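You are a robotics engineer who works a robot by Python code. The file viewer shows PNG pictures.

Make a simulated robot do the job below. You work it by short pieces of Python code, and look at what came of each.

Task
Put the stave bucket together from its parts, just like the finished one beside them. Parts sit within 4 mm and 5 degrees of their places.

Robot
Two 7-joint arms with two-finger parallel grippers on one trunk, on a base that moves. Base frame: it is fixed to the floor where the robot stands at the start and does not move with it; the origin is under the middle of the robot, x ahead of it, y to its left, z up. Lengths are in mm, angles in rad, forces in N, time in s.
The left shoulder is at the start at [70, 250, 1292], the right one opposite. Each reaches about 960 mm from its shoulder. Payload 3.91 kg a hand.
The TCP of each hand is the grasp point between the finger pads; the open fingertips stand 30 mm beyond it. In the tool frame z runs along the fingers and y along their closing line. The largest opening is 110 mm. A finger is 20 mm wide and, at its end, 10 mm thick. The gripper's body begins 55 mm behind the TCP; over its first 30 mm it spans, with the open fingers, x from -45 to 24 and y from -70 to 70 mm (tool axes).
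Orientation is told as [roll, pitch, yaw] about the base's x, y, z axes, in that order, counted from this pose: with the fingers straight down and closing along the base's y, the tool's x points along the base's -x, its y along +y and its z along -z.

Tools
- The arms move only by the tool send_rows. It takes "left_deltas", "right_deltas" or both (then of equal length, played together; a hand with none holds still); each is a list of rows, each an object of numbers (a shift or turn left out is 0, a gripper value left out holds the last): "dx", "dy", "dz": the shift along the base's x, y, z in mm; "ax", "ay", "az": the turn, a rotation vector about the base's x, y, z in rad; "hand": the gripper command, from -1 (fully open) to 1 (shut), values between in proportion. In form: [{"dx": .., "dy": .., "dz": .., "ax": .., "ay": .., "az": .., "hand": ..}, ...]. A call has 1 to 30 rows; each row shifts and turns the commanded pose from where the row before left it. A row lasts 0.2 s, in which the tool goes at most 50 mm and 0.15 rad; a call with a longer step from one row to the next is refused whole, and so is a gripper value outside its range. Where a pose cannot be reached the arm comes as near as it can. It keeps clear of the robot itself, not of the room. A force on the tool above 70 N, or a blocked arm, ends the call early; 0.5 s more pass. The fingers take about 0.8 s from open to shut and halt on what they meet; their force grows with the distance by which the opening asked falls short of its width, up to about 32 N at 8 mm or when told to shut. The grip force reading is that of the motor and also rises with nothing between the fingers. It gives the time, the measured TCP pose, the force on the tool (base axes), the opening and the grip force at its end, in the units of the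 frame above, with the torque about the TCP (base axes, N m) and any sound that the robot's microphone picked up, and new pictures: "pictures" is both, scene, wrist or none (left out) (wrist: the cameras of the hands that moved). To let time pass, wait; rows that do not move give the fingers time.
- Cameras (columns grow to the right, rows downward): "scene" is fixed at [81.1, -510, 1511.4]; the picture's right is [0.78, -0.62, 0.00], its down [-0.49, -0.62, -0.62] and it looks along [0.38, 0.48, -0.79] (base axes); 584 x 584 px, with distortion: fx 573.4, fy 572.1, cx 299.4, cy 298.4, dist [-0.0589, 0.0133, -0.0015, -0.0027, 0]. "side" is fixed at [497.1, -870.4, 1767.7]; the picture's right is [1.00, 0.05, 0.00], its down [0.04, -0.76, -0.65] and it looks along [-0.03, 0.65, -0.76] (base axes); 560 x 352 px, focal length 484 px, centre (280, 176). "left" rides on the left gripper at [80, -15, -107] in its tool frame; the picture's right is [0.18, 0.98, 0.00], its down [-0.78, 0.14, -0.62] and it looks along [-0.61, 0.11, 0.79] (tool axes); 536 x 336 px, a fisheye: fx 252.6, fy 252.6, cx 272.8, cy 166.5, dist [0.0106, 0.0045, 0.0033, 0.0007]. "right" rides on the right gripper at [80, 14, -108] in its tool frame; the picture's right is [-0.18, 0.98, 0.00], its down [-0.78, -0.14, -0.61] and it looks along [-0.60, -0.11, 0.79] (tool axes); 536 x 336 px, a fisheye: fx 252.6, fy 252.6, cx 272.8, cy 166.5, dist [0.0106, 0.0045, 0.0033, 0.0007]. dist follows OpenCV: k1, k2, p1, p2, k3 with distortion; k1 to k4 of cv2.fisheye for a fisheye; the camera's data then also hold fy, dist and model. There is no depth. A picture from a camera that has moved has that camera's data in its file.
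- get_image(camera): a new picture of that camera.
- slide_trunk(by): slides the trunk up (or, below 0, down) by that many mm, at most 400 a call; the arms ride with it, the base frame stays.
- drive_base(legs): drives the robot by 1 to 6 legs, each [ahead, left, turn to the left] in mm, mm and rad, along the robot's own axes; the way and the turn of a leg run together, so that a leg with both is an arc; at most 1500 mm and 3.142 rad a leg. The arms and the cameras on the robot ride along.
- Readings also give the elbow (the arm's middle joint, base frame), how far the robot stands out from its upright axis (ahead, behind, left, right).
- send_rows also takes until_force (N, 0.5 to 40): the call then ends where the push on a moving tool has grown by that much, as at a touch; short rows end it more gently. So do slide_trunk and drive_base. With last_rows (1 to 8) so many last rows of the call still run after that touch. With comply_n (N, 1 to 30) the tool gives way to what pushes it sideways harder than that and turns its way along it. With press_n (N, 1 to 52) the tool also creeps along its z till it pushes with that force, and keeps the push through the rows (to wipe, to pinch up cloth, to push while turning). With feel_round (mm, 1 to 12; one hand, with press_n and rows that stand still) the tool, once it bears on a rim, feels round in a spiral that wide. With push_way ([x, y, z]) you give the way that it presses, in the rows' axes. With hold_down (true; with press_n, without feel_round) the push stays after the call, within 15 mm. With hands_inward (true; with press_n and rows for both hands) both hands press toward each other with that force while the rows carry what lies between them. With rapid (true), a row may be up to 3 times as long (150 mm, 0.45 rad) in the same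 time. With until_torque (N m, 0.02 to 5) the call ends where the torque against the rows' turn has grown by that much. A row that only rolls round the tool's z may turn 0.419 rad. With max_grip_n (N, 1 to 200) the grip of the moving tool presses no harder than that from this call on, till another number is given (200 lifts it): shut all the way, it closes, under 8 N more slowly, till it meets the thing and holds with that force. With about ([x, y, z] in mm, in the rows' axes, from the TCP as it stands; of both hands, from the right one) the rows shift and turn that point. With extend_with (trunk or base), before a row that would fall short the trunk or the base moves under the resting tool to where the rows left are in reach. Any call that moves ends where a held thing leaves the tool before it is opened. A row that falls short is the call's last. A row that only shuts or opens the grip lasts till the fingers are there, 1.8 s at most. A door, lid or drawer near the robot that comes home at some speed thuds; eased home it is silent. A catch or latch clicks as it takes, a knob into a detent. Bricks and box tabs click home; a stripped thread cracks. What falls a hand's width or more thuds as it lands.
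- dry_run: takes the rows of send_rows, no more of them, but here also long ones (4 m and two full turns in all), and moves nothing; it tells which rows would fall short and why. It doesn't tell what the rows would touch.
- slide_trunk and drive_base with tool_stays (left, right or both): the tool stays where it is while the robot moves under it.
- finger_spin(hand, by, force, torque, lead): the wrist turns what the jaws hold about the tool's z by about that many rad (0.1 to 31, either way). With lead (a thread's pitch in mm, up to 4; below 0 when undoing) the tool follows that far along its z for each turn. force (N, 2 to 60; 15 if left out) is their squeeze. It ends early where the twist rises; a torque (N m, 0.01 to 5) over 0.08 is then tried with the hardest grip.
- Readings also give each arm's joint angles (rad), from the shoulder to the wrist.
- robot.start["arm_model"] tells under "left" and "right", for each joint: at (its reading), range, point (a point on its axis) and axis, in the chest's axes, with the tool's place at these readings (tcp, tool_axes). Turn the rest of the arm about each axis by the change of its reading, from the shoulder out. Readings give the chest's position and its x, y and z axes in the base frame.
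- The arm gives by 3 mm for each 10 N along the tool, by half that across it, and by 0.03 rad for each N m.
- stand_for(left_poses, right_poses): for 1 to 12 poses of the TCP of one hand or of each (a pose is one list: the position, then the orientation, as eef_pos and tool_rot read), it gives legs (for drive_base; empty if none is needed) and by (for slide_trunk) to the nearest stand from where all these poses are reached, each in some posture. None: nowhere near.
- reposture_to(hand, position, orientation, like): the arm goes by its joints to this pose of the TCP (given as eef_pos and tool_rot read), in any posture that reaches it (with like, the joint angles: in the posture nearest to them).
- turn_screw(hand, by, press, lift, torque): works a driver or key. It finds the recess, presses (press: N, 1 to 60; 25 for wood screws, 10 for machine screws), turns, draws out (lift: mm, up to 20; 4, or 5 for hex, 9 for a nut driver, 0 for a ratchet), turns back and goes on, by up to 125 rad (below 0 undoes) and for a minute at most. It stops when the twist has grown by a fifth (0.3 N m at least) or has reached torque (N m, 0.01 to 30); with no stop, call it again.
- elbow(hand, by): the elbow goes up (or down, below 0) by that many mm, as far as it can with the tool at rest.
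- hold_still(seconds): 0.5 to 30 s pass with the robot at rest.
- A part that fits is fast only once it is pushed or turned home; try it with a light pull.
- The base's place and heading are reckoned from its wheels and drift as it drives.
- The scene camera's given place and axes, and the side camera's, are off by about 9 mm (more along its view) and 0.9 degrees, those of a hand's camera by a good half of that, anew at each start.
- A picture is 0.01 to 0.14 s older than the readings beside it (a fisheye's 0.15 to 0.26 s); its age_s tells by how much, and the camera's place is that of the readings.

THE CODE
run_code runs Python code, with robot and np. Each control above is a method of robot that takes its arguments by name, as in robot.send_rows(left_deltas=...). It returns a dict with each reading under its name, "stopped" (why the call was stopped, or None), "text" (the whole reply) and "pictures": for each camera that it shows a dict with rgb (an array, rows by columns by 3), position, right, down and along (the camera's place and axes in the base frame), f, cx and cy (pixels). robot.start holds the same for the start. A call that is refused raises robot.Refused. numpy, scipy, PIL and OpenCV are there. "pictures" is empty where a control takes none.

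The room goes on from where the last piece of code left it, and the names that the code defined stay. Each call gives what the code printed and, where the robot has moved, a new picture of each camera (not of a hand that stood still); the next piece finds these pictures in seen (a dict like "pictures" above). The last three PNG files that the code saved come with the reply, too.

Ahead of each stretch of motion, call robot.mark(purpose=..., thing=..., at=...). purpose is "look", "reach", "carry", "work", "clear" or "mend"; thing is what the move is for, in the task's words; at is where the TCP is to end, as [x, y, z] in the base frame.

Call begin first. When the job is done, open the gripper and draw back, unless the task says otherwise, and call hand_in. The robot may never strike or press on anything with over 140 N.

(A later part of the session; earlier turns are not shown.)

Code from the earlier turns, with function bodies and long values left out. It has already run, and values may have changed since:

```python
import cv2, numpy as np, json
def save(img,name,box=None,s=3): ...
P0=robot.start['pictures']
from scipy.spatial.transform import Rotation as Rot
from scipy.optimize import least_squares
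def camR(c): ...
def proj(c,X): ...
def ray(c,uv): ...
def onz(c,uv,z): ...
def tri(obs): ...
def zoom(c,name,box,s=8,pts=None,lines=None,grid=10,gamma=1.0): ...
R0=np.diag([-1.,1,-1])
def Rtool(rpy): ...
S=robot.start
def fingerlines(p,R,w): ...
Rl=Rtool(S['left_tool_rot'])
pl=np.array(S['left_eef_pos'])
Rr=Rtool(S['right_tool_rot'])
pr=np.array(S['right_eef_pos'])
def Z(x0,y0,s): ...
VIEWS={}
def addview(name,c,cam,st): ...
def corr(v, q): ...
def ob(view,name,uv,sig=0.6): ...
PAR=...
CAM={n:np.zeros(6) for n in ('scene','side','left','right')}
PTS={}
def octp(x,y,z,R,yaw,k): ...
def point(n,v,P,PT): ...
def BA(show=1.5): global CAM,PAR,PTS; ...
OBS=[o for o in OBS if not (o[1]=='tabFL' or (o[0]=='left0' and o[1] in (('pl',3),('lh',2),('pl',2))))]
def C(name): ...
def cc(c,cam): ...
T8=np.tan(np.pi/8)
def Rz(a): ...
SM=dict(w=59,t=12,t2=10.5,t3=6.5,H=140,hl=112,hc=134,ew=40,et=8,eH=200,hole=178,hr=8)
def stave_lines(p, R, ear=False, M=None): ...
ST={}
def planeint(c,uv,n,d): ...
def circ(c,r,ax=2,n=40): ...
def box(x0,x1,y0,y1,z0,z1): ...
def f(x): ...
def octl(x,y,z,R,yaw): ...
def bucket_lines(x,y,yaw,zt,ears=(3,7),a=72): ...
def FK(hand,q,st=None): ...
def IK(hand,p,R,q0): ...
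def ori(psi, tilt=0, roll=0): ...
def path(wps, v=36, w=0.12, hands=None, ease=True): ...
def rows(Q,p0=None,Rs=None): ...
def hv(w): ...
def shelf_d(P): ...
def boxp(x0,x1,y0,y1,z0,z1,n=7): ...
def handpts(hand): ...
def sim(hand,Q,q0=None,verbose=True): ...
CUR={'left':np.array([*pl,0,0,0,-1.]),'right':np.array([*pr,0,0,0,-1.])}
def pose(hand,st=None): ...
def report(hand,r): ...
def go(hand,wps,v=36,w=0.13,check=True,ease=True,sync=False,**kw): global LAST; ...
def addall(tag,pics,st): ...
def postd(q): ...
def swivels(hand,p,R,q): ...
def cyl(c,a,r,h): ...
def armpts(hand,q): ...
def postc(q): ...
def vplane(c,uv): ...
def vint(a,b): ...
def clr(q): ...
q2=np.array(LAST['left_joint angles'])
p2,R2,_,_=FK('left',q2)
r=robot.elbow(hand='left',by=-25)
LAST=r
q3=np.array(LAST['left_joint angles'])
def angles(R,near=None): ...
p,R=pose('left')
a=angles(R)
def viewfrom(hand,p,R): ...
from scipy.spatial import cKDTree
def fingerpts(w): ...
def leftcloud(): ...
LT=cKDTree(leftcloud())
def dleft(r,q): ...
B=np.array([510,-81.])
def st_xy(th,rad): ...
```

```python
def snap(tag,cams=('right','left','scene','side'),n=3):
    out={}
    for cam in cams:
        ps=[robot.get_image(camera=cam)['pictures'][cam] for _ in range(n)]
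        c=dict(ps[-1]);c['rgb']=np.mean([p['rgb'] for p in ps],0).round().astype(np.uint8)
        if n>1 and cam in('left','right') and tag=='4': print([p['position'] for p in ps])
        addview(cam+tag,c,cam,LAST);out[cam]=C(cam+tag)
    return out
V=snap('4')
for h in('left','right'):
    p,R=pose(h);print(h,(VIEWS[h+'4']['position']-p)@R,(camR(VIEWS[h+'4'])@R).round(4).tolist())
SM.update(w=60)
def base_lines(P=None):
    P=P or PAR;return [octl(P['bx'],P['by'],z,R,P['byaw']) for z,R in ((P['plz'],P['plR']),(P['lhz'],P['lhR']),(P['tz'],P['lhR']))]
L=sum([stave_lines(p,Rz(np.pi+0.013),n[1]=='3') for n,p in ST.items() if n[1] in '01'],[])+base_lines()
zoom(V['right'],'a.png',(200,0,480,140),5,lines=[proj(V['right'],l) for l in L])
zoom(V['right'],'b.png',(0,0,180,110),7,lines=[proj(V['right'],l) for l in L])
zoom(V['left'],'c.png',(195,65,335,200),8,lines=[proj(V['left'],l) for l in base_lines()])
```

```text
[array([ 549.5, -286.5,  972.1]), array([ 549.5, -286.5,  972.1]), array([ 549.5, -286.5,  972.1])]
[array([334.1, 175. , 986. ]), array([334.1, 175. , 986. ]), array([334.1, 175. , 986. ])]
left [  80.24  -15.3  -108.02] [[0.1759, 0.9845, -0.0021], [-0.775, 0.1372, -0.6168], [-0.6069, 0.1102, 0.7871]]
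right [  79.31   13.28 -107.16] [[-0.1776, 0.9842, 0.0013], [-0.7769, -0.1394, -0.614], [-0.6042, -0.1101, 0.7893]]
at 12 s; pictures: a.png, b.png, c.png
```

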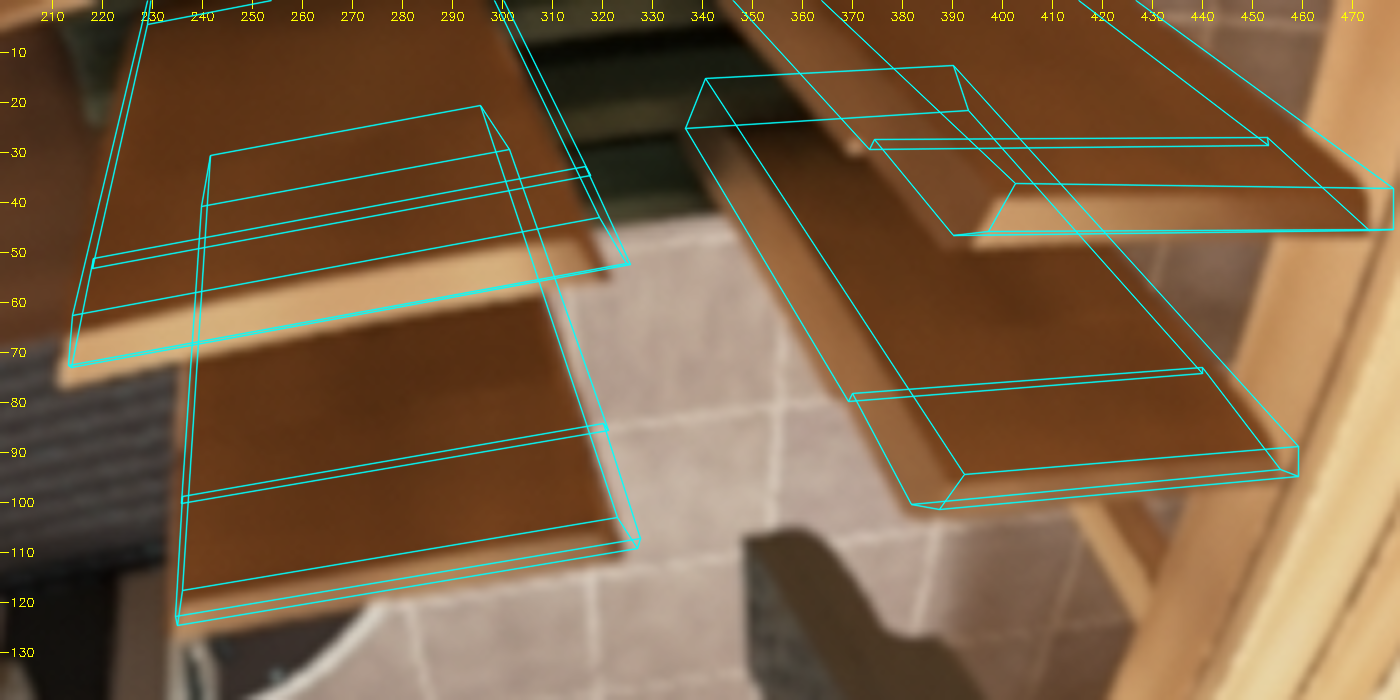

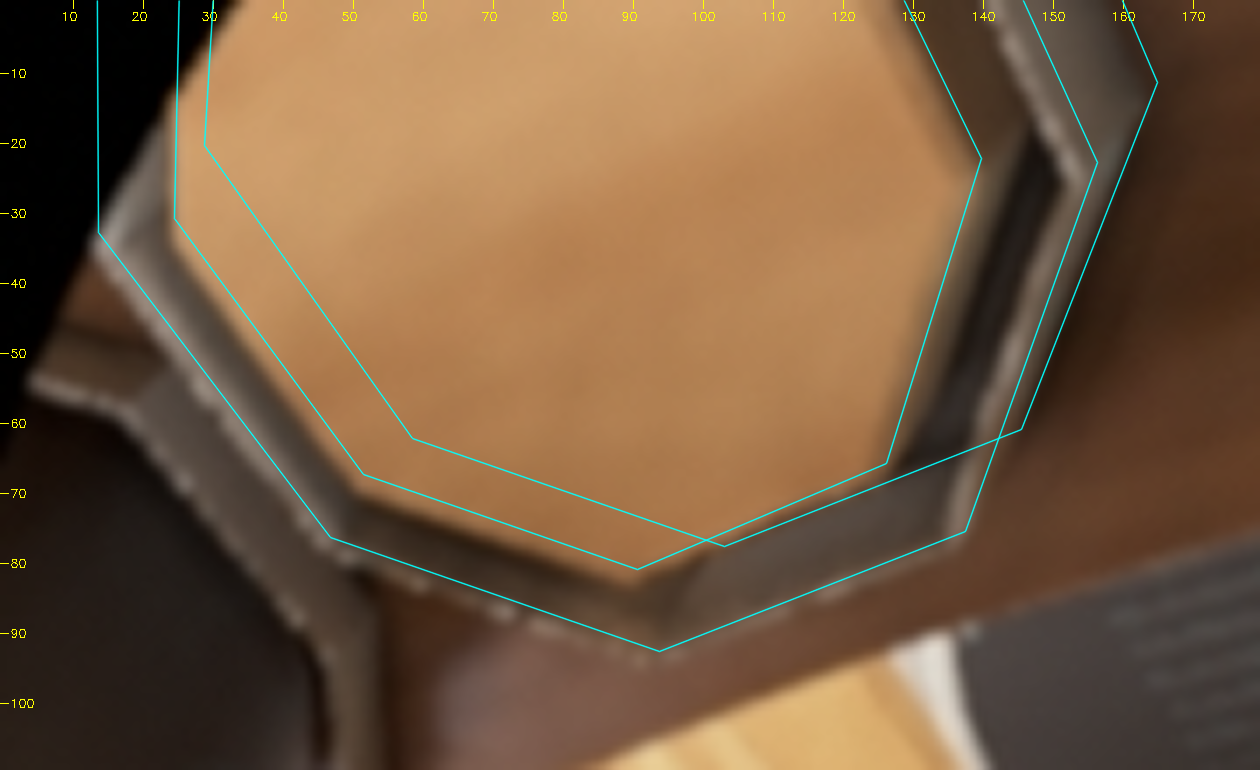

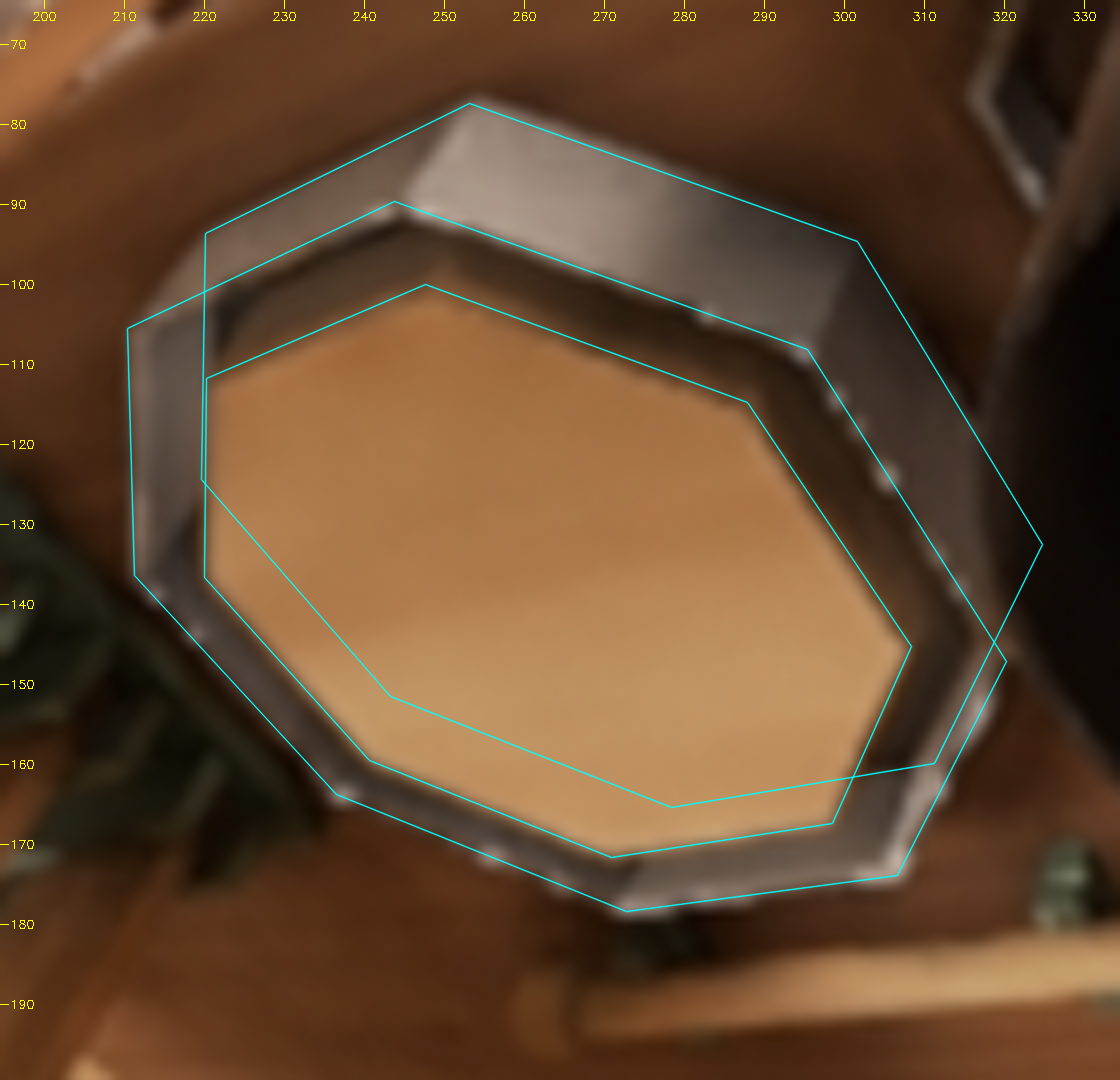

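```python
from scipy.spatial import ConvexHull
from scipy.ndimage import map_coordinates, gaussian_filter
C8=np.cos(np.pi/8)
G=dict(tz=700.8,plh=31,pa=71.5,pch=2.0,lhh=32,lA=88.5,lw=2.2,uh=17.5,uA=86.9,uw=2.2,
       w=59.5,t=12,t2=10.5,t3=6.5,H=140,dl=33.5,dc=6,ew=42,et=8,e0=0,eh=66,hole=42,hr=8.5,
       lr=70,lH=113.5,sx=24,sy0=25,sy1=45.5,sz=-64)
def octv(a,z): k=np.radians(22.5+45*np.arange(8));return np.c_[a/C8*np.cos(k),a/C8*np.sin(k),np.full(8,z)]
def ring(o): return [(o+k,o+(k+1)%8) for k in range(8)]
def hoopshape(A,w,h,o=0):
    V=np.vstack([octv(A,h),octv(A,0),octv(A-w,h),octv(A-w,0)])
    E=ring(o)+ring(o+8)+ring(o+16)+[(o+k,o+8+k) for k in range(8)]
    Cx=[[o+j+kk for j in (0,8,16,24) for kk in (k,(k+1)%8)] for k in range(8)]
    return V,E,Cx
def shape(kind,g):
    if kind=='base':
        V,E,Cx=hoopshape(g['lA'],g['lw'],g['lhh'])
        V=np.vstack([V,octv(g['pa'],g['plh']),octv(g['pa']+g['pch'],g['plh']-g['pch']),octv(g['pa']+g['pch'],0)])
        return V,E+ring(32)+ring(40),Cx+[list(range(32,56))]
    if kind=='hoop':
        V,E,Cx=hoopshape(g['uA'],g['uw'],g['uh']);return V,E+ring(24),Cx
    if kind in('stave','ear'):
        H=g['H'];prof=[(0,-H),(g['t'],-H),(g['t'],-g['dl']),(g['t2'],-g['dl']),(g['t2'],-g['dc']),(g['t3'],0),(0,0),(0,-g['dl'])]
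        V=[(t,s*(g['w']/2+t*T8),z) for s in (1,-1) for t,z in prof]
        E=[(o+i,o+j) for o in (0,8) for i,j in ((0,1),(1,2),(3,4),(4,5),(5,6),(6,0))]+[(i,i+8) for i in (0,1,4,5,6)]
        Cx=[[o+i for o in (0,8) for i in (0,1,2,7)],[o+i for o in (0,8) for i in (3,4,5,6,7)]]
        if kind=='ear':
            E=[e for e in E if e not in((5,13),(6,14))]
            for t in (g['e0'],g['e0']+g['et']):
                V+=[(t,g['ew']/2,0),(t,g['ew']/2,g['eh']),(t,-g['ew']/2,g['eh']),(t,-g['ew']/2,0)]
            E+=[(o+i,o+i+1) for o in (16,20) for i in range(3)];Cx.append(list(range(16,24)))
            an=np.arange(12)*np.pi/6
            for o,t in ((24,g['e0']),(36,g['e0']+g['et'])):
                V+=[(t,g['hr']*np.cos(a),g['hole']+g['hr']*np.sin(a)) for a in an];E+=[(o+k,o+(k+1)%12) for k in range(12)]
        return np.array(V,float),E,Cx
    if kind=='liner':
        n=36;an=np.arange(n)*2*np.pi/n;c=np.c_[np.cos(an),np.sin(an)]
        V=np.vstack([np.c_[c*g['lr'],np.full(n,z)] for z in (g['lH'],0)]+[np.c_[c*(g['lr']-2),np.full(n,z)] for z in (g['lH'],0)])
        E=[(k,(k+1)%n) for k in range(n)]+[(n+k,n+(k+1)%n) for k in range(n)]
        Cx=[[j*n+kk%n for j in range(4) for kk in (k,k+1)] for k in range(n)]
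        return V,E,Cx
OBJ={}
def setobj(n,kind,p,yaw,R=None): OBJ[n]=dict(kind=kind,p=np.array(p,float),R=Rz(np.radians(yaw)) if R is None else R)
setobj('base','base',[510,-81.1,700.8],0.6);setobj('hoop','hoop',[481.1,132.9,700.8],0.7);setobj('liner','liner',[480.9,134,700.8],0)
for n,p in ST.items(): setobj(n,'ear' if n[1]=='3' else 'stave',p,180.75)
def hull(P): return ConvexHull(P,qhull_options='QJ').equations
def robot_occ(v):
    out=[]
    for hand,p,R in (('left',v['pl'],v['Rl']),('right',v['pr'],v['Rr'])):
        w=v.get(hand+'_w',110);own=v['cam']==hand;m=2 if own else 4
        bx=[(-24-m,24+m,-55-m,55+m,-55+m,-105)]+[(-10-m,10+m,s*(w/2-1.5),s*(w/2+16+m),30+m,-55) for s in(1,-1)]
        if not own: bx+=[(-50,-24,-30,30,-70,-110),(30,110,-36,36,-90,-145),(-38,38,-38,38,-105,-165)]
        out+=[hull(boxp(*b,2)@R.T+p) for b in bx]
        if not own and hand+'_q' in v:
            _,_,pts,axs=FK(hand,v[hand+'_q'])
            out.append(hull(np.vstack(cyl(pts[5],axs[5],44,46))))
            for a,b,r in ((pts[3],pts[5],56),(pts[1],pts[3],72)):
                d=b-a;l=np.linalg.norm(d);out.append(hull(np.vstack(cyl((a+b)/2,d/l,r,l/2+10))))
    return out
def visible(cpos,X,occ,eps=0.25):
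    vis=np.ones(len(X),bool);D=X-cpos
    for eq in occ:
        a=eq[:,:3]@cpos+eq[:,3]+eps;b=D@eq[:,:3].T
        with np.errstate(divide='ignore',invalid='ignore'): t=-a/b
        t0=np.where(b<0,t,-np.inf).max(1);t1=np.where(b>0,t,np.inf).min(1)
        vis&=~((np.maximum(t0,0)<np.minimum(t1,1)))
    return vis
def addview(name,c,cam,st):
    v=dict(c);v['cam']=cam
    v['pl'],v['Rl']=pose('left',st);v['pr'],v['Rr']=pose('right',st)
    for h in('left','right'): v[h+'_w']=st[h+'_gripper_width'];v[h+'_q']=np.array(st[h+'_joint angles'])
    VIEWS[name]=v
for n in ('scene','side','left','right'): addview(n+'0',P0[n],n,S);addview(n+'4',VIEWS[n+'4'],n,LAST)
def wverts(o,g=None): V,E,Cx=shape(o['kind'],g or G);return V@o['R'].T+o['p'],E,Cx
def samples(c,objs,use,step=3.0,extra=()):
    occ=robot_occ(c)+list(extra);S_=[]
    for n,o in objs.items():
        V,E,Cx=wverts(o);occ+=[hull(V[i]) for i in Cx]
        for i,j in E:
            u=proj(c,V[[i,j]]);l=np.linalg.norm(u[1]-u[0]);k=int(max(1,min(l/step,40)))
            if l<1.5: continue
            for s in (np.arange(k)+.5)/k: S_.append((n,i,j,s,V[i]+(V[j]-V[i])*s,V[j]-V[i]))
    X=np.array([s[4] for s in S_]);T=np.array([s[5] for s in S_]);u=proj(c,X);t=proj(c,X+T*1e-3)-u;t/=np.linalg.norm(t,axis=1)[:,None]
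    h,w=c['rgb'].shape[:2]
    ok=visible(c['position'],X,occ)&(u[:,0]>4)&(u[:,0]<w-5)&(u[:,1]>4)&(u[:,1]<h-5)&((X-c['position'])@c['along']>10)
    if c.get('model')=='fisheye': ok&=np.hypot(u[:,0]-c['cx'],u[:,1]-c['cy'])<272
    idx=np.where(ok)[0];return [S_[i] for i in idx],u[idx],t[idx]
def measure(c,objs,use,rng=2.5,thr=6,sep=2.6,step=3.0):
    S_,u,t=samples(c,objs,use,step)
    if not len(S_): return []
    nrm=np.c_[-t[:,1],t[:,0]];img=np.sqrt(c['rgb'].astype(float)/255)*255
    offs=np.arange(-rng-1,rng+1.01,0.25);out=[]
    key=[(s[0],s[1],s[2]) for s in S_];tree=cKDTree(u)
    pts=u[:,None,None,:]+offs[None,:,None,None]*nrm[:,None,None,:]+np.array([-1.2,0,1.2])[None,None,:,None]*t[:,None,None,:]
    pr_=np.stack([map_coordinates(img[:,:,k],[pts[...,1],pts[...,0]],order=3,mode='nearest').mean(2) for k in range(3)],-1)
    gr=np.linalg.norm(pr_[:,4:]-pr_[:,:-4],axis=-1)/np.sqrt(3);of=offs[2:-2]
    for k,s in enumerate(S_):
        if s[0] not in use: continue
        nb=[j for j in tree.query_ball_point(u[k],sep+1.6) if key[j]!=key[k] and abs((u[j]-u[k])@t[k])<1.7 and abs((u[j]-u[k])@nrm[k])<sep]
        if any(abs((u[j]-u[k])@nrm[k])>0.5 or abs(t[j]@t[k])<0.85 for j in nb): continue
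        g=gr[k];i=np.argmax(g*np.exp(-0.5*(of/rng/1.1)**2))
        while 0<i<len(g)-1 and max(g[i-1],g[i+1])>g[i]: i+=1 if g[i+1]>g[i-1] else -1
        if i<1 or i>len(g)-2 or g[i]<thr: continue
        d=of[i]+0.25*0.5*(g[i-1]-g[i+1])/(g[i-1]-2*g[i]+g[i+1]-1e-9)
        out.append((s[0],s[1],s[2],s[3],u[k]+d*nrm[k],nrm[k],min(1,g[i]/20)))
    return out
def overlay(c,name,box,s=6,objs=None,gamma=1.0,ms=None):
    S_,u,t=samples(c,objs or OBJ,None,2.5)
    zoom(c,name,box,s,lines=[[a-b*0.45,a+b*0.45] for a,b in zip(u,t)],gamma=gamma,pts=None if ms is None else [m[4] for m in ms])
import time;t0=time.time()
m=measure(C('left4'),OBJ,['base','hoop','liner']);print(len(m),time.time()-t0)
overlay(C('left4'),'a.png',(195,0,480,200),5,ms=m)
zr=Z(200,0,5)
print(VIEWS.keys())
```

```text
252 0.240814208984375
dict_keys(['scene0', 'side0', 'left0', 'right0', 'scene1', 'right1', 'left1', 'side1', 'scene2', 'left2', 'side2', 'scene3', 'left3', 'side3', 'right4', 'left4', 'scene4', 'side4'])
at 12 s; pictures: a.png
```

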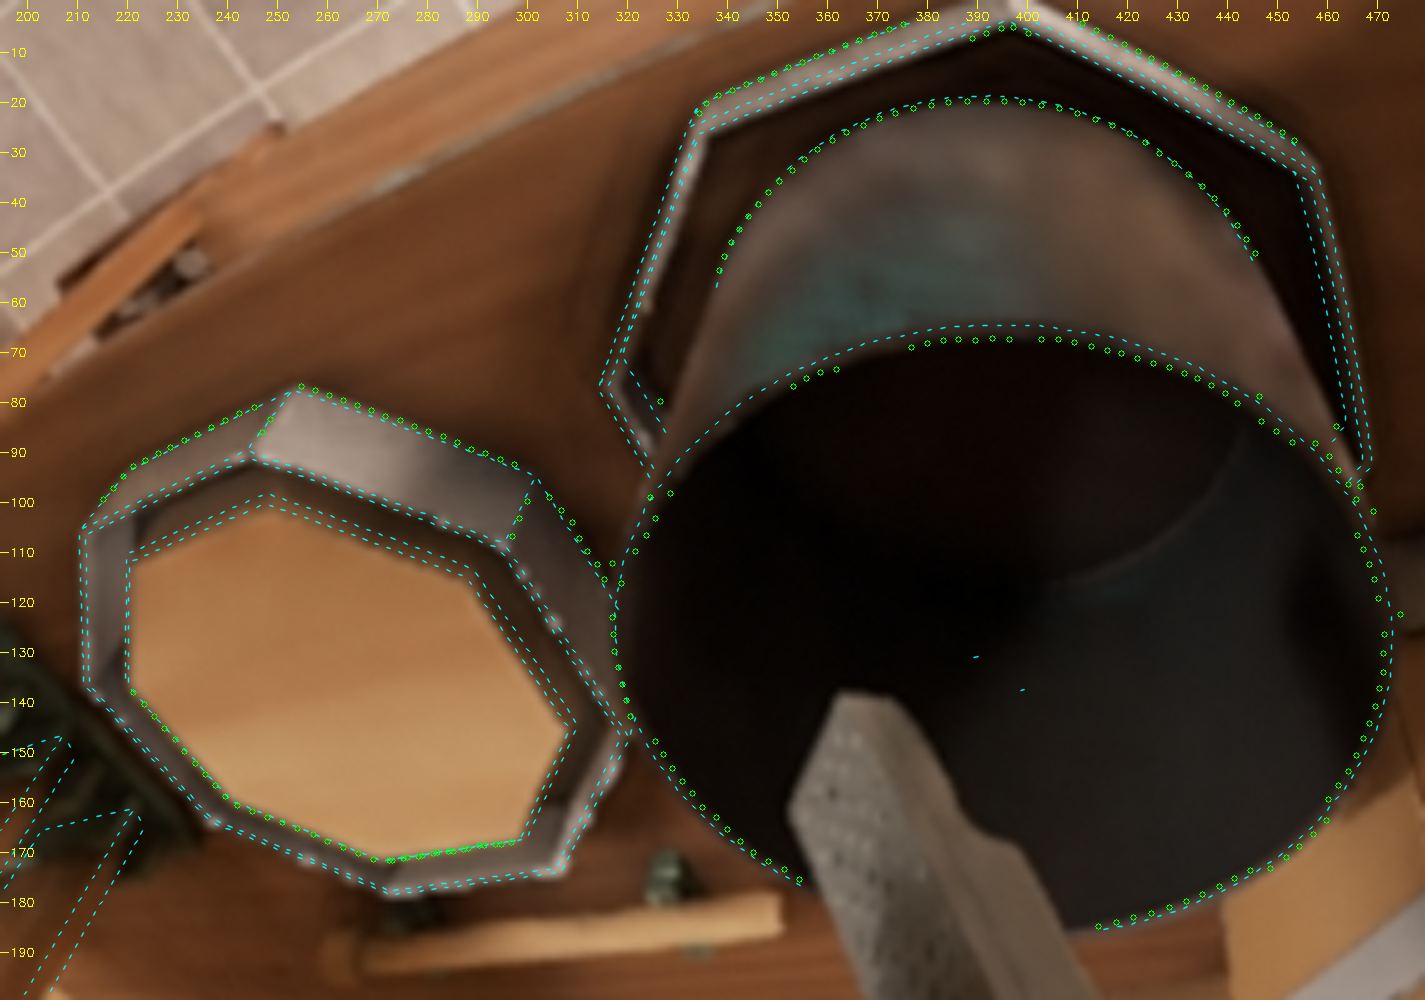

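```python
_shape=shape
def shape(kind,g):
    V,E,Cx=_shape(kind,g)
    if kind=='liner': E=[(72+i,72+j) for i,j in E[:36]]+E[36:]
    return V,E,Cx
c=C('right4');z=Z(0,0,7)
for t,us in (('pl',[(888,470),(635,588),(357,490),(172,240),(965,180)]),('lh',[(958,545),(655,665),(335,555),(92,243)])):
    for u in us:
        u=z(*u);k=np.argmin(np.linalg.norm(proj(c,[point((t,k),None,PAR,None) for k in range(8)])-u,axis=1));ob('right4',(t,int(k)),u,0.8)
z=Z(200,0,5)
for n,u in {'A1+':(75,333),'A1-':(580,230),'A0+':(185,605),'A0-':(602,533),'B1+':(997,199),'B1-':(1356,195),'B0+':(955,482),'B0-':(1281,452)}.items(): ob('right4',n,z(*u),0.8)
_=BA()
for n,p in PTS.items(): print(n,p)
```

```text
{'bx': (509.1, 0.6), 'by': (-80.8, 0.6), 'byaw': (0.5, 0.2), 'plz': (733.4, 1.1), 'plR': (77.3, 0.3), 'lhz': (734.3, 1.1), 'lhR': (95.5, 0.3), 'tz': (702.6, 1.4), 'ux': (480.5, 0.8), 'uy': (132.7, 1.2), 'uyaw': (0.6, 0.3), 'uhz': (719.8, 1.6), 'uhR': (93.8, 0.5), 'sx': (24.4, 0.6), 'sy0': (25.2, 0.3), 'sy1': (45.9, 0.5), 'sz': (-64.4, 0.7)}
scene [  4.51   3.96 -12.16  -0.13   4.67   7.66]
side [-2.23 -0.09 -3.6   2.92  2.75  0.28]
left [-1.94 -2.97  1.08  0.55 -0.43 -8.27]
right [ -3.39   2.55   2.23  -5.39  -3.24 -11.2 ]
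rms 0.5409335449002867
   scene0 ('uh', 5) [-1.12  1.56]
   left0 ('L', 10, -55, 30) [ 1.77 -0.79]
   right0 ('lh', 3) [-1.9  -1.36]
   right0 ('R', 10, -55, 30) [ 2.07 -0.01]
   right0 ('R', 10, 55, 30) [-1.81  1.63]
A0+ [ 427.3  -246.24  847.66]
A0- [ 428.17 -304.88  847.19]
A1+ [ 473.44 -245.41  847.3 ]
A1- [ 474.8  -303.81  846.54]
A2+ [ 519.31 -244.29  847.92]
B0+ [ 429.64 -356.07  847.21]
B0- [ 430.34 -414.84  846.75]
B1+ [ 475.02 -354.81  846.86]
B1- [ 476.15 -412.99  845.66]
B2+ [ 520.99 -354.48  847.53]
B2- [ 521.7  -413.28  847.39]
rodtip [644.94  17.31 722.36]
tabBR [ 742.09 -444.68  697.06]
tabFL [373.56 397.65 646.13]
tabFR [ 391.41 -450.43  691.25]
at 12 s; pictures: none, as the robot has not moved
```

```python
for n in VIEWS:
    v=VIEWS[n]
    if v['cam'] in('left','right'):
        p,R=(v['pl'],v['Rl']) if v['cam']=='left' else (v['pr'],v['Rr'])
        print(n,v['position'],p,(v['position']-p)@R,(Rot.from_matrix((camR(v)@R).T@(camR(VIEWS[v['cam']+'0'])@(Rl if v['cam']=='left' else Rr))).as_rotvec()*1000).round(1))
MOUNT={'left':np.array([80.1,-14.9,-107.5]),'right':np.array([80.3,14.2,-107.6])}
MR={h:np.mean([camR(v)@v['R'+h[0]] for v in VIEWS.values() if v['cam']==h],0) for h in MOUNT}
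def toolpose(v):
    U,_,Vt=np.linalg.svd(camR(v).T@MR[v['cam']]);R=U@Vt
    return v['position']-R@MOUNT[v['cam']],R
for n in ('left0','right0','left4','right4'):print(n,toolpose(VIEWS[n])[0])
```

```text
left0 [ 421.1   -1.8 1034. ] [500.6  13.1 926.1] [  79.92  -14.66 -107.63] [-0.  0. -0.]
right0 [ 331.3 -405.6 1161.9] [ 412.8 -420.8 1054.3] [  81.5   15.2 -107.6] [-0. -0.  0.]
right1 [ 549.5 -286.6  972.2] [ 440.2 -275.4  894.6] [  79.41   12.68 -107.82] [ 1.9  3.3 -1.5]
left1 [ 387.1    8.3 1033.3] [468.7  11.6 925.3] [  79.07  -14.38 -108.97] [-3.2  2.   3.4]
left2 [ 381.7   27.6 1024.2] [464.8  22.1 918.6] [  80.83  -14.43 -106.52] [-0.2  3.9  0.6]
left3 [343.2 144.3 989.2] [419.1  80.7 899.1] [  79.45  -15.98 -106.57] [-3.4  0.9  3.1]
right4 [ 549.5 -286.5  972.1] [ 440.5 -274.7  895.1] [  79.31   13.28 -107.16] [ 1.8  3.1 -1.6]
left4 [334.1 175.  986. ] [406.2  92.5 906.4] [  80.24  -15.3  -108.02] [-3.9  1.   4.3]
left0 [500.92  13.3  926.32]
right0 [ 411.82 -419.75 1054.45]
left4 [405.91  92.52 907.04]
right4 [ 439.48 -273.77  894.89]
at 12 s; pictures: none, as the robot has not moved
```

```python
for tag in ('0','4'):
    tl,tr_=toolpose(VIEWS['left'+tag]),toolpose(VIEWS['right'+tag])
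    for n in ('scene','side','left','right'):
        v=VIEWS[n+tag];v['pl'],v['Rl']=tl;v['pr'],v['Rr']=tr_
for n in ('left1','left2','left3'): VIEWS[n]['pl'],VIEWS[n]['Rl']=toolpose(VIEWS[n])
G.update(tz=702.6,fx=9.5,fz=29.5,lwall=2.0)
for n in ('base','hoop','liner'): OBJ[n]['p'][2]=702.6
OBJ['base']['p'][:2]=[509.1,-80.8];OBJ['hoop']['p'][:2]=[480.5,132.7];OBJ['liner']['p'][:2]=[480.3,133.8]
for n in ST: OBJ[n]['p']+=[-0.8,0.7,0.6]
DVS={}
def C(name): v=VIEWS[name];return corr(v,CAM[v['cam']]+DVS.get(name,0))
GS=dict(plh=2,pa=1.5,pch=0.7,lhh=2,lA=2,uh=2,uA=2,w=2,t=1,t2=1,t3=2,dl=3,dc=2,ew=3,et=2,e0=1,eh=5,hole=4,hr=2,lr=2,lH=3,sx=0.7,sy0=3,sy1=3,sz=3,fx=0.7,fz=0.7,tz=10)
G0=dict(G)
def gpoint(n,v,g):
    if n[0] in('L','R'):
        q=np.array([np.sign(n[1])*g['fx'],n[2],g['fz']]);h=n[0].lower()
    else: q=np.array([g['sx'],n[1]*g['sy%d'%n[2]],g['sz']]);h=n[0][0].lower()
    return v['p'+h]+v['R'+h]@q
GOBS=[o for o in OBS if not isinstance(o[1],str) and o[1][0] in('L','R','Ls','Rs')]
POBS=[o for o in OBS if not isinstance(o[1],str) and o[1][0] in('pl','lh','lhb','uh','uhb')]
def ppoint(n,g,ob_):
    t,k=n;o=ob_['hoop' if t[0]=='u' else 'base']
    a,z={'pl':(g['pa']+0.25*g['pch'],g['plh']-0.25*g['pch']),'lh':(g['lA']-0.3,g['lhh']),'lhb':(g['lA'],0),'uh':(g['uA']-0.5,g['uh']),'uhb':(g['uA'],0)}[t]
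    return o['p']+o['R']@octv(a,z)[k]
def GBA(views,objs,rng=2.5,verbose=True):
    MS={}
    for vn in views:
        m=measure(C(vn),OBJ0 if VIEWS[vn].get('init',True) else OBJ,objs,rng=rng);d={}
        for x in m: d.setdefault(x[0],[]).append(x)
        MS[vn]={n:[np.array([x[k] for x in l]) for k in range(1,7)] for n,l in d.items()}
    gk=list(GS);ck=list(CAM);vk=[v for v in views if VIEWS[v]['cam'] in('left','right')]
    def un(x):
        g=dict(G);g.update({k:G[k]+x[i] for i,k in enumerate(gk)});i=len(gk)
        Cm={k:CAM[k]+x[i+6*j:i+6*j+6] for j,k in enumerate(ck)};i+=24
        DV={k:x[i+6*j:i+6*j+6] for j,k in enumerate(vk)};i+=6*len(vk);ob_={}
        for j,n in enumerate(objs):
            d=x[i+6*j:i+6*j+6];o=OBJ0[n];ob_[n]=dict(kind=o['kind'],p=o['p']+d[:3],R=Rot.from_rotvec(d[3:]/1000).as_matrix()@o['R'])
        return g,Cm,DV,ob_
    def res(x,raw=False):
        g,Cm,DV,ob_=un(x);SH={k:shape(k,g)[0] for k in {o['kind'] for o in ob_.values()}}
        W={n:SH[o['kind']]@o['R'].T+o['p'] for n,o in ob_.items()};r=[];info={}
        for vn in views:
            v=VIEWS[vn];c=corr(v,Cm[v['cam']]+DV.get(vn,0));Xs=[];Ms=[];Ns=[];Ws=[]
            for n,(i,j,s,m,nr,wt) in MS[vn].items():
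                Xs.append(W[n][i]+(W[n][j]-W[n][i])*s[:,None]);Ms.append(m);Ns.append(nr);Ws.append(wt)
            e=((proj(c,np.vstack(Xs))-np.vstack(Ms))*np.vstack(Ns)).sum(1);r.append(e*np.sqrt(np.concatenate(Ws))/0.8);info[vn]=(len(e),np.median(np.abs(e)).round(2))
            os_=[o for o in GOBS if o[0]==vn]
            if os_:
                c0=corr(v,Cm[v['cam']]);e=proj(c0,[gpoint(o[1],v,g) for o in os_])-[o[2] for o in os_];r.append((e/np.array([o[3] for o in os_])[:,None]).ravel());info[vn+'g']=e.round(1).tolist()
            os_=[o for o in POBS if o[0]==vn]
            if os_: r.append(((proj(c,[ppoint(o[1],g,ob_) for o in os_])-[o[2] for o in os_])/1.0).ravel())
        if raw: return info
        for k in ck: r.append(Cm[k]/(np.array([4,4,8,9,9,9.]) if k in('scene','side') else np.array([2.5,2.5,4,5,5,5])))
        for k in vk: r.append(DV[k]/np.array([.15,.15,.15,.6,.6,.6]))
        r.append([(g[k]-G0[k])/GS[k] for k in gk])
        zs=[o['p'][2] for o in ob_.values() if o['kind'] in('stave','ear')]
        for n,o in ob_.items():
            r.append(o['R'][:2,2]*1000/(0.5 if o['kind'] not in('stave','ear') else 2))
            r.append([(o['p'][2]-(np.mean(zs) if o['kind'] in('stave','ear') else g['tz']))/0.1])
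        r.append([ob_['liner']['R'][0,1]*100])
        return np.concatenate(r)
    o=least_squares(res,np.zeros(len(gk)+24+6*len(vk)+6*len(objs)),loss='soft_l1',f_scale=0.7,max_nfev=12,diff_step=None)
    info=res(o.x,True);g,Cm,DV,ob_=un(o.x);G.update(g);CAM.update(Cm);DVS.update(DV)
    for n in ob_: OBJ0[n].update(ob_[n])
    if verbose:
        print(info);print({k:round(float(G[k]),1) for k in gk})
        for k in ck: print(k,CAM[k])
        for n,ob1 in ob_.items(): print(n,ob1['p'],Rot.from_matrix(ob1['R']).as_euler('xyz',degrees=True))
OBJ0=OBJ
t0=time.time()
VS=['scene0','side0','left0','right0','left1','left2','left3','left4','right4','scene4']
GBA(VS,list(OBJ),3.0,False);GBA(VS,list(OBJ),2.0);print(time.time()-t0)
```

```text
{'scene0': (541, np.float64(0.21)), 'scene0g': [[0.0, 1.6], [0.1, 0.5], [0.3, 0.1], [-0.0, 0.0], [1.0, 0.2], [0.8, -0.2], [0.3, 2.1]], 'side0': (303, np.float64(0.22)), 'side0g': [[0.2, -1.2], [-0.0, -0.9], [-0.6, -1.1]], 'left0': (604, np.float64(0.25)), 'left0g': [[-0.5, -0.1], [1.2, -0.7], [0.1, 0.0], [0.3, -0.2], [-0.1, 0.6], [0.1, 0.2]], 'right0': (481, np.float64(0.24)), 'right0g': [[0.3, 0.1], [-0.0, 0.1], [-0.1, -0.5], [-0.0, -0.1], [2.2, -0.5], [-1.2, 1.0]], 'left1': (682, np.float64(0.27)), 'left2': (710, np.float64(0.29)), 'left3': (518, np.float64(0.36)), 'left4': (414, np.float64(0.33)), 'right4': (563, np.float64(0.21)), 'scene4': (206, np.float64(0.22))}
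{'plh': 31.6, 'pa': 72.1, 'pch': 0.1, 'lhh': 33.4, 'lA': 88.6, 'uh': 15.7, 'uA': 88.6, 'w': 60.2, 't': 12.1, 't2': 9.8, 't3': 7.1, 'dl': 33.3, 'dc': 4.0, 'ew': 45.0, 'et': 7.6, 'e0': 1.6, 'eh': 67.9, 'hole': 44.7, 'hr': 7.9, 'lr': 70.2, 'lH': 115.2, 'sx': 24.2, 'sy0': 24.8, 'sy1': 45.2, 'sz': -66.0, 'fx': 9.8, 'fz': 28.8, 'tz': 700.6}
scene [  0.86  -4.31 -17.17   7.84   1.25   4.6 ]
side [-4.68 -1.61 -5.79  4.22  0.38 -0.43]
left [-1.62 -0.84  0.83 -5.05  0.33 -8.76]
right [ -2.72   3.24   1.27  -6.98  -1.31 -12.77]
base [509.49 -80.82 700.49] [ 0.31 -0.34 -0.  ]
hoop [482.68 135.84 700.56] [ 0.   -0.    0.02]
liner [481.7  135.03 700.6 ] [-0.01 -0.01 -0.03]
A0 [ 428.31 -275.6   848.36] [  -0.05    0.54 -179.21]
B0 [ 429.66 -386.03  848.43] [  -0.05    0.84 -179.47]
A1 [ 474.23 -274.79  848.42] [  -0.      0.06 -179.46]
B1 [ 475.79 -385.18  848.35] [  -0.03    0.1  -178.66]
A2 [ 520.29 -274.5   848.41] [   0.02    0.05 -179.5 ]
B2 [ 521.58 -384.63  848.39] [  -0.     -0.   -178.91]
A3 [ 566.44 -274.25  848.41] [   0.03   -0.01 -178.71]
B3 [ 567.82 -384.19  848.41] [   0.     -0.03 -178.59]
51.77228784561157
at 12 s; pictures: none, as the robot has not moved
```

```python
import inspect
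def rob(r,f=0.7): return np.sign(r)*f*np.sqrt(np.log1p((r/f)**2))
def GBA(views,objs,rng=2.5,verbose=True):
    MS={}
    for vn in views:
        m=measure(C(vn),OBJ0,objs,rng=rng);d={}
        for x in m: d.setdefault(x[0],[]).append(x)
        MS[vn]={n:[np.array([x[k] for x in l]) for k in range(1,7)] for n,l in d.items()}
    gk=list(GS);ck=list(CAM);vk=[v for v in views if VIEWS[v]['cam'] in('left','right')]
    def un(x):
        g=dict(G);g.update({k:G[k]+x[i] for i,k in enumerate(gk)});i=len(gk)
        Cm={k:CAM[k]+x[i+6*j:i+6*j+6] for j,k in enumerate(ck)};i+=24
        DV={k:x[i+6*j:i+6*j+6] for j,k in enumerate(vk)};i+=6*len(vk);ob_={}
        for j,n in enumerate(objs):
            d=x[i+6*j:i+6*j+6];o=OBJ0[n];ob_[n]=dict(kind=o['kind'],p=o['p']+d[:3],R=Rot.from_rotvec(d[3:]/1000).as_matrix()@o['R'])
        return g,Cm,DV,ob_
    def res(x,raw=False):
        g,Cm,DV,ob_=un(x);SH={k:shape(k,g)[0] for k in {o['kind'] for o in ob_.values()}}
        W={n:SH[o['kind']]@o['R'].T+o['p'] for n,o in ob_.items()};r=[];info={}
        for vn in views:
            v=VIEWS[vn];c=corr(v,Cm[v['cam']]+DV.get(vn,0));Xs=[];Ms=[];Ns=[];Ws=[]
            for n,(i,j,s,m,nr,wt) in MS[vn].items():
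                Xs.append(W[n][i]+(W[n][j]-W[n][i])*s[:,None]);Ms.append(m);Ns.append(nr);Ws.append(wt*(0.3 if n in('hoop','liner') else 1))
            e=((proj(c,np.vstack(Xs))-np.vstack(Ms))*np.vstack(Ns)).sum(1);r.append(rob(e,0.6)*np.sqrt(np.concatenate(Ws))/1.0);info[vn]=(len(e),float(np.median(np.abs(e)).round(2)))
            os_=[o for o in GOBS if o[0]==vn]
            if os_:
                c0=corr(v,Cm[v['cam']]);e=proj(c0,[gpoint(o[1],v,g) for o in os_])-[o[2] for o in os_];r.append(rob((e/np.array([o[3] for o in os_])[:,None]).ravel(),2));info[vn+'g']=e.round(1).tolist()
            os_=[o for o in POBS if o[0]==vn]
            if os_: r.append(rob((proj(c,[ppoint(o[1],g,ob_) for o in os_])-[o[2] for o in os_]).ravel(),1.5)/0.7)
        if raw: return info
        for k in ck: r.append(Cm[k]/(np.array([4,4,8,9,9,9.]) if k in('scene','side') else np.array([2.5,2.5,4,5,5,5])))
        for k in vk: r.append(DV[k]/np.array([.15,.15,.15,.6,.6,.6]))
        r.append([(g[k]-G0[k])/GS[k] for k in gk])
        zs=[o['p'][2] for o in ob_.values() if o['kind'] in('stave','ear')]
        for n,o in ob_.items():
            r.append(o['R'][:2,2]*1000/(0.3 if o['kind'] not in('stave','ear') else 1))
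            r.append([(o['p'][2]-(np.mean(zs) if o['kind'] in('stave','ear') else g['tz']))/0.1])
        r.append([ob_['liner']['R'][0,1]*100])
        return np.concatenate(r)
    x=np.zeros(len(gk)+24+6*len(vk)+6*len(objs))
    for it in range(3):
        r0=res(x);J=np.array([(res(x+0.02*e)-r0)/0.02 for e in np.eye(len(x))]).T
        x=x-np.linalg.solve(J.T@J+1e-4*np.eye(len(x)),J.T@r0)
    info=res(x,True);g,Cm,DV,ob_=un(x);G.update(g);CAM.update(Cm);DVS.update(DV)
    for n in ob_: OBJ0[n].update(ob_[n])
    if verbose:
        print(info);print({k:round(float(G[k]),1) for k in gk})
        for k in ck: print(k,CAM[k])
        for n,ob1 in ob_.items(): print(n,ob1['p'],Rot.from_matrix(ob1['R']).as_euler('xyz',degrees=True))
G.update(pch=2.0,pa=71.3,lhh=32,uh=17,uA=87);GS.update(pch=0.2)
setobj('base','base',OBJ['base']['p'],0.6)
GBA(VS,list(OBJ),2.5,False);GBA(VS,list(OBJ),2.0)
overlay(C('right4'),'a.png',(200,0,480,140),5)
overlay(C('left0'),'b.png',(120,0,350,140),7)
overlay(C('scene0'),'c.png',(200,170,400,360),7)
```

```text
{'scene0': (415, 0.18), 'scene0g': [[-0.2, 1.2], [-0.1, 0.2], [0.1, -0.3], [-0.1, -0.1], [1.0, 0.2], [0.9, -0.2], [-0.2, 1.4]], 'side0': (256, 0.24), 'side0g': [[0.1, -0.7], [-0.0, -0.4], [-0.9, -0.3]], 'left0': (426, 0.24), 'left0g': [[-0.7, -0.2], [0.9, -0.6], [-0.3, -0.3], [-0.1, -0.5], [-0.1, 0.5], [-0.0, 0.1]], 'right0': (395, 0.24), 'right0g': [[0.1, 0.2], [-0.2, 0.3], [-0.1, -0.3], [0.1, 0.1], [2.1, -0.4], [-1.0, 1.0]], 'left1': (545, 0.33), 'left2': (576, 0.27), 'left3': (395, 0.45), 'left4': (300, 0.28), 'right4': (499, 0.19), 'scene4': (177, 0.2)}
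{'plh': 31.9, 'pa': 71.0, 'pch': 1.9, 'lhh': 32.0, 'lA': 88.7, 'uh': 17.0, 'uA': 87.2, 'w': 60.0, 't': 12.3, 't2': 9.7, 't3': 7.1, 'dl': 33.5, 'dc': 4.0, 'ew': 44.9, 'et': 7.6, 'e0': 1.6, 'eh': 69.6, 'hole': 45.6, 'hr': 8.1, 'lr': 70.0, 'lH': 114.5, 'sx': 24.3, 'sy0': 24.8, 'sy1': 45.3, 'sz': -65.6, 'fx': 10.0, 'fz': 28.9, 'tz': 702.1}
scene [  4.37   0.64 -13.52   2.19   4.73   6.9 ]
side [-2.23 -2.98 -5.24  4.45  2.34 -1.01]
left [-1.59 -1.33  0.92 -3.14 -0.34 -9.48]
right [ -2.68   2.73   1.55  -5.4   -1.06 -12.84]
base [509.55 -79.98 702.08] [ 0.   -0.    0.41]
hoop [481.54 134.26 702.12] [-0.   -0.    0.38]
liner [481.29 134.93 702.12] [-0.   -0.   -0.01]
A0 [ 428.88 -275.71  848.23] [  -0.01    0.03 -179.19]
B0 [ 430.37 -385.4   848.22] [   0.     -0.   -179.64]
A1 [ 474.52 -274.41  848.26] [  -0.      0.01 -179.36]
B1 [ 476.38 -384.21  848.21] [  -0.01   -0.   -178.58]
A2 [ 520.41 -273.88  848.23] [  -0.     0.  -179.4]
B2 [ 521.98 -384.1   848.24] [  -0.      0.   -178.73]
A3 [ 566.51 -273.89  848.24] [  -0.      0.01 -178.78]
B3 [ 567.87 -383.56  848.23] [  -0.      0.   -178.39]
at 12 s; pictures: a.png, b.png, c.png
```

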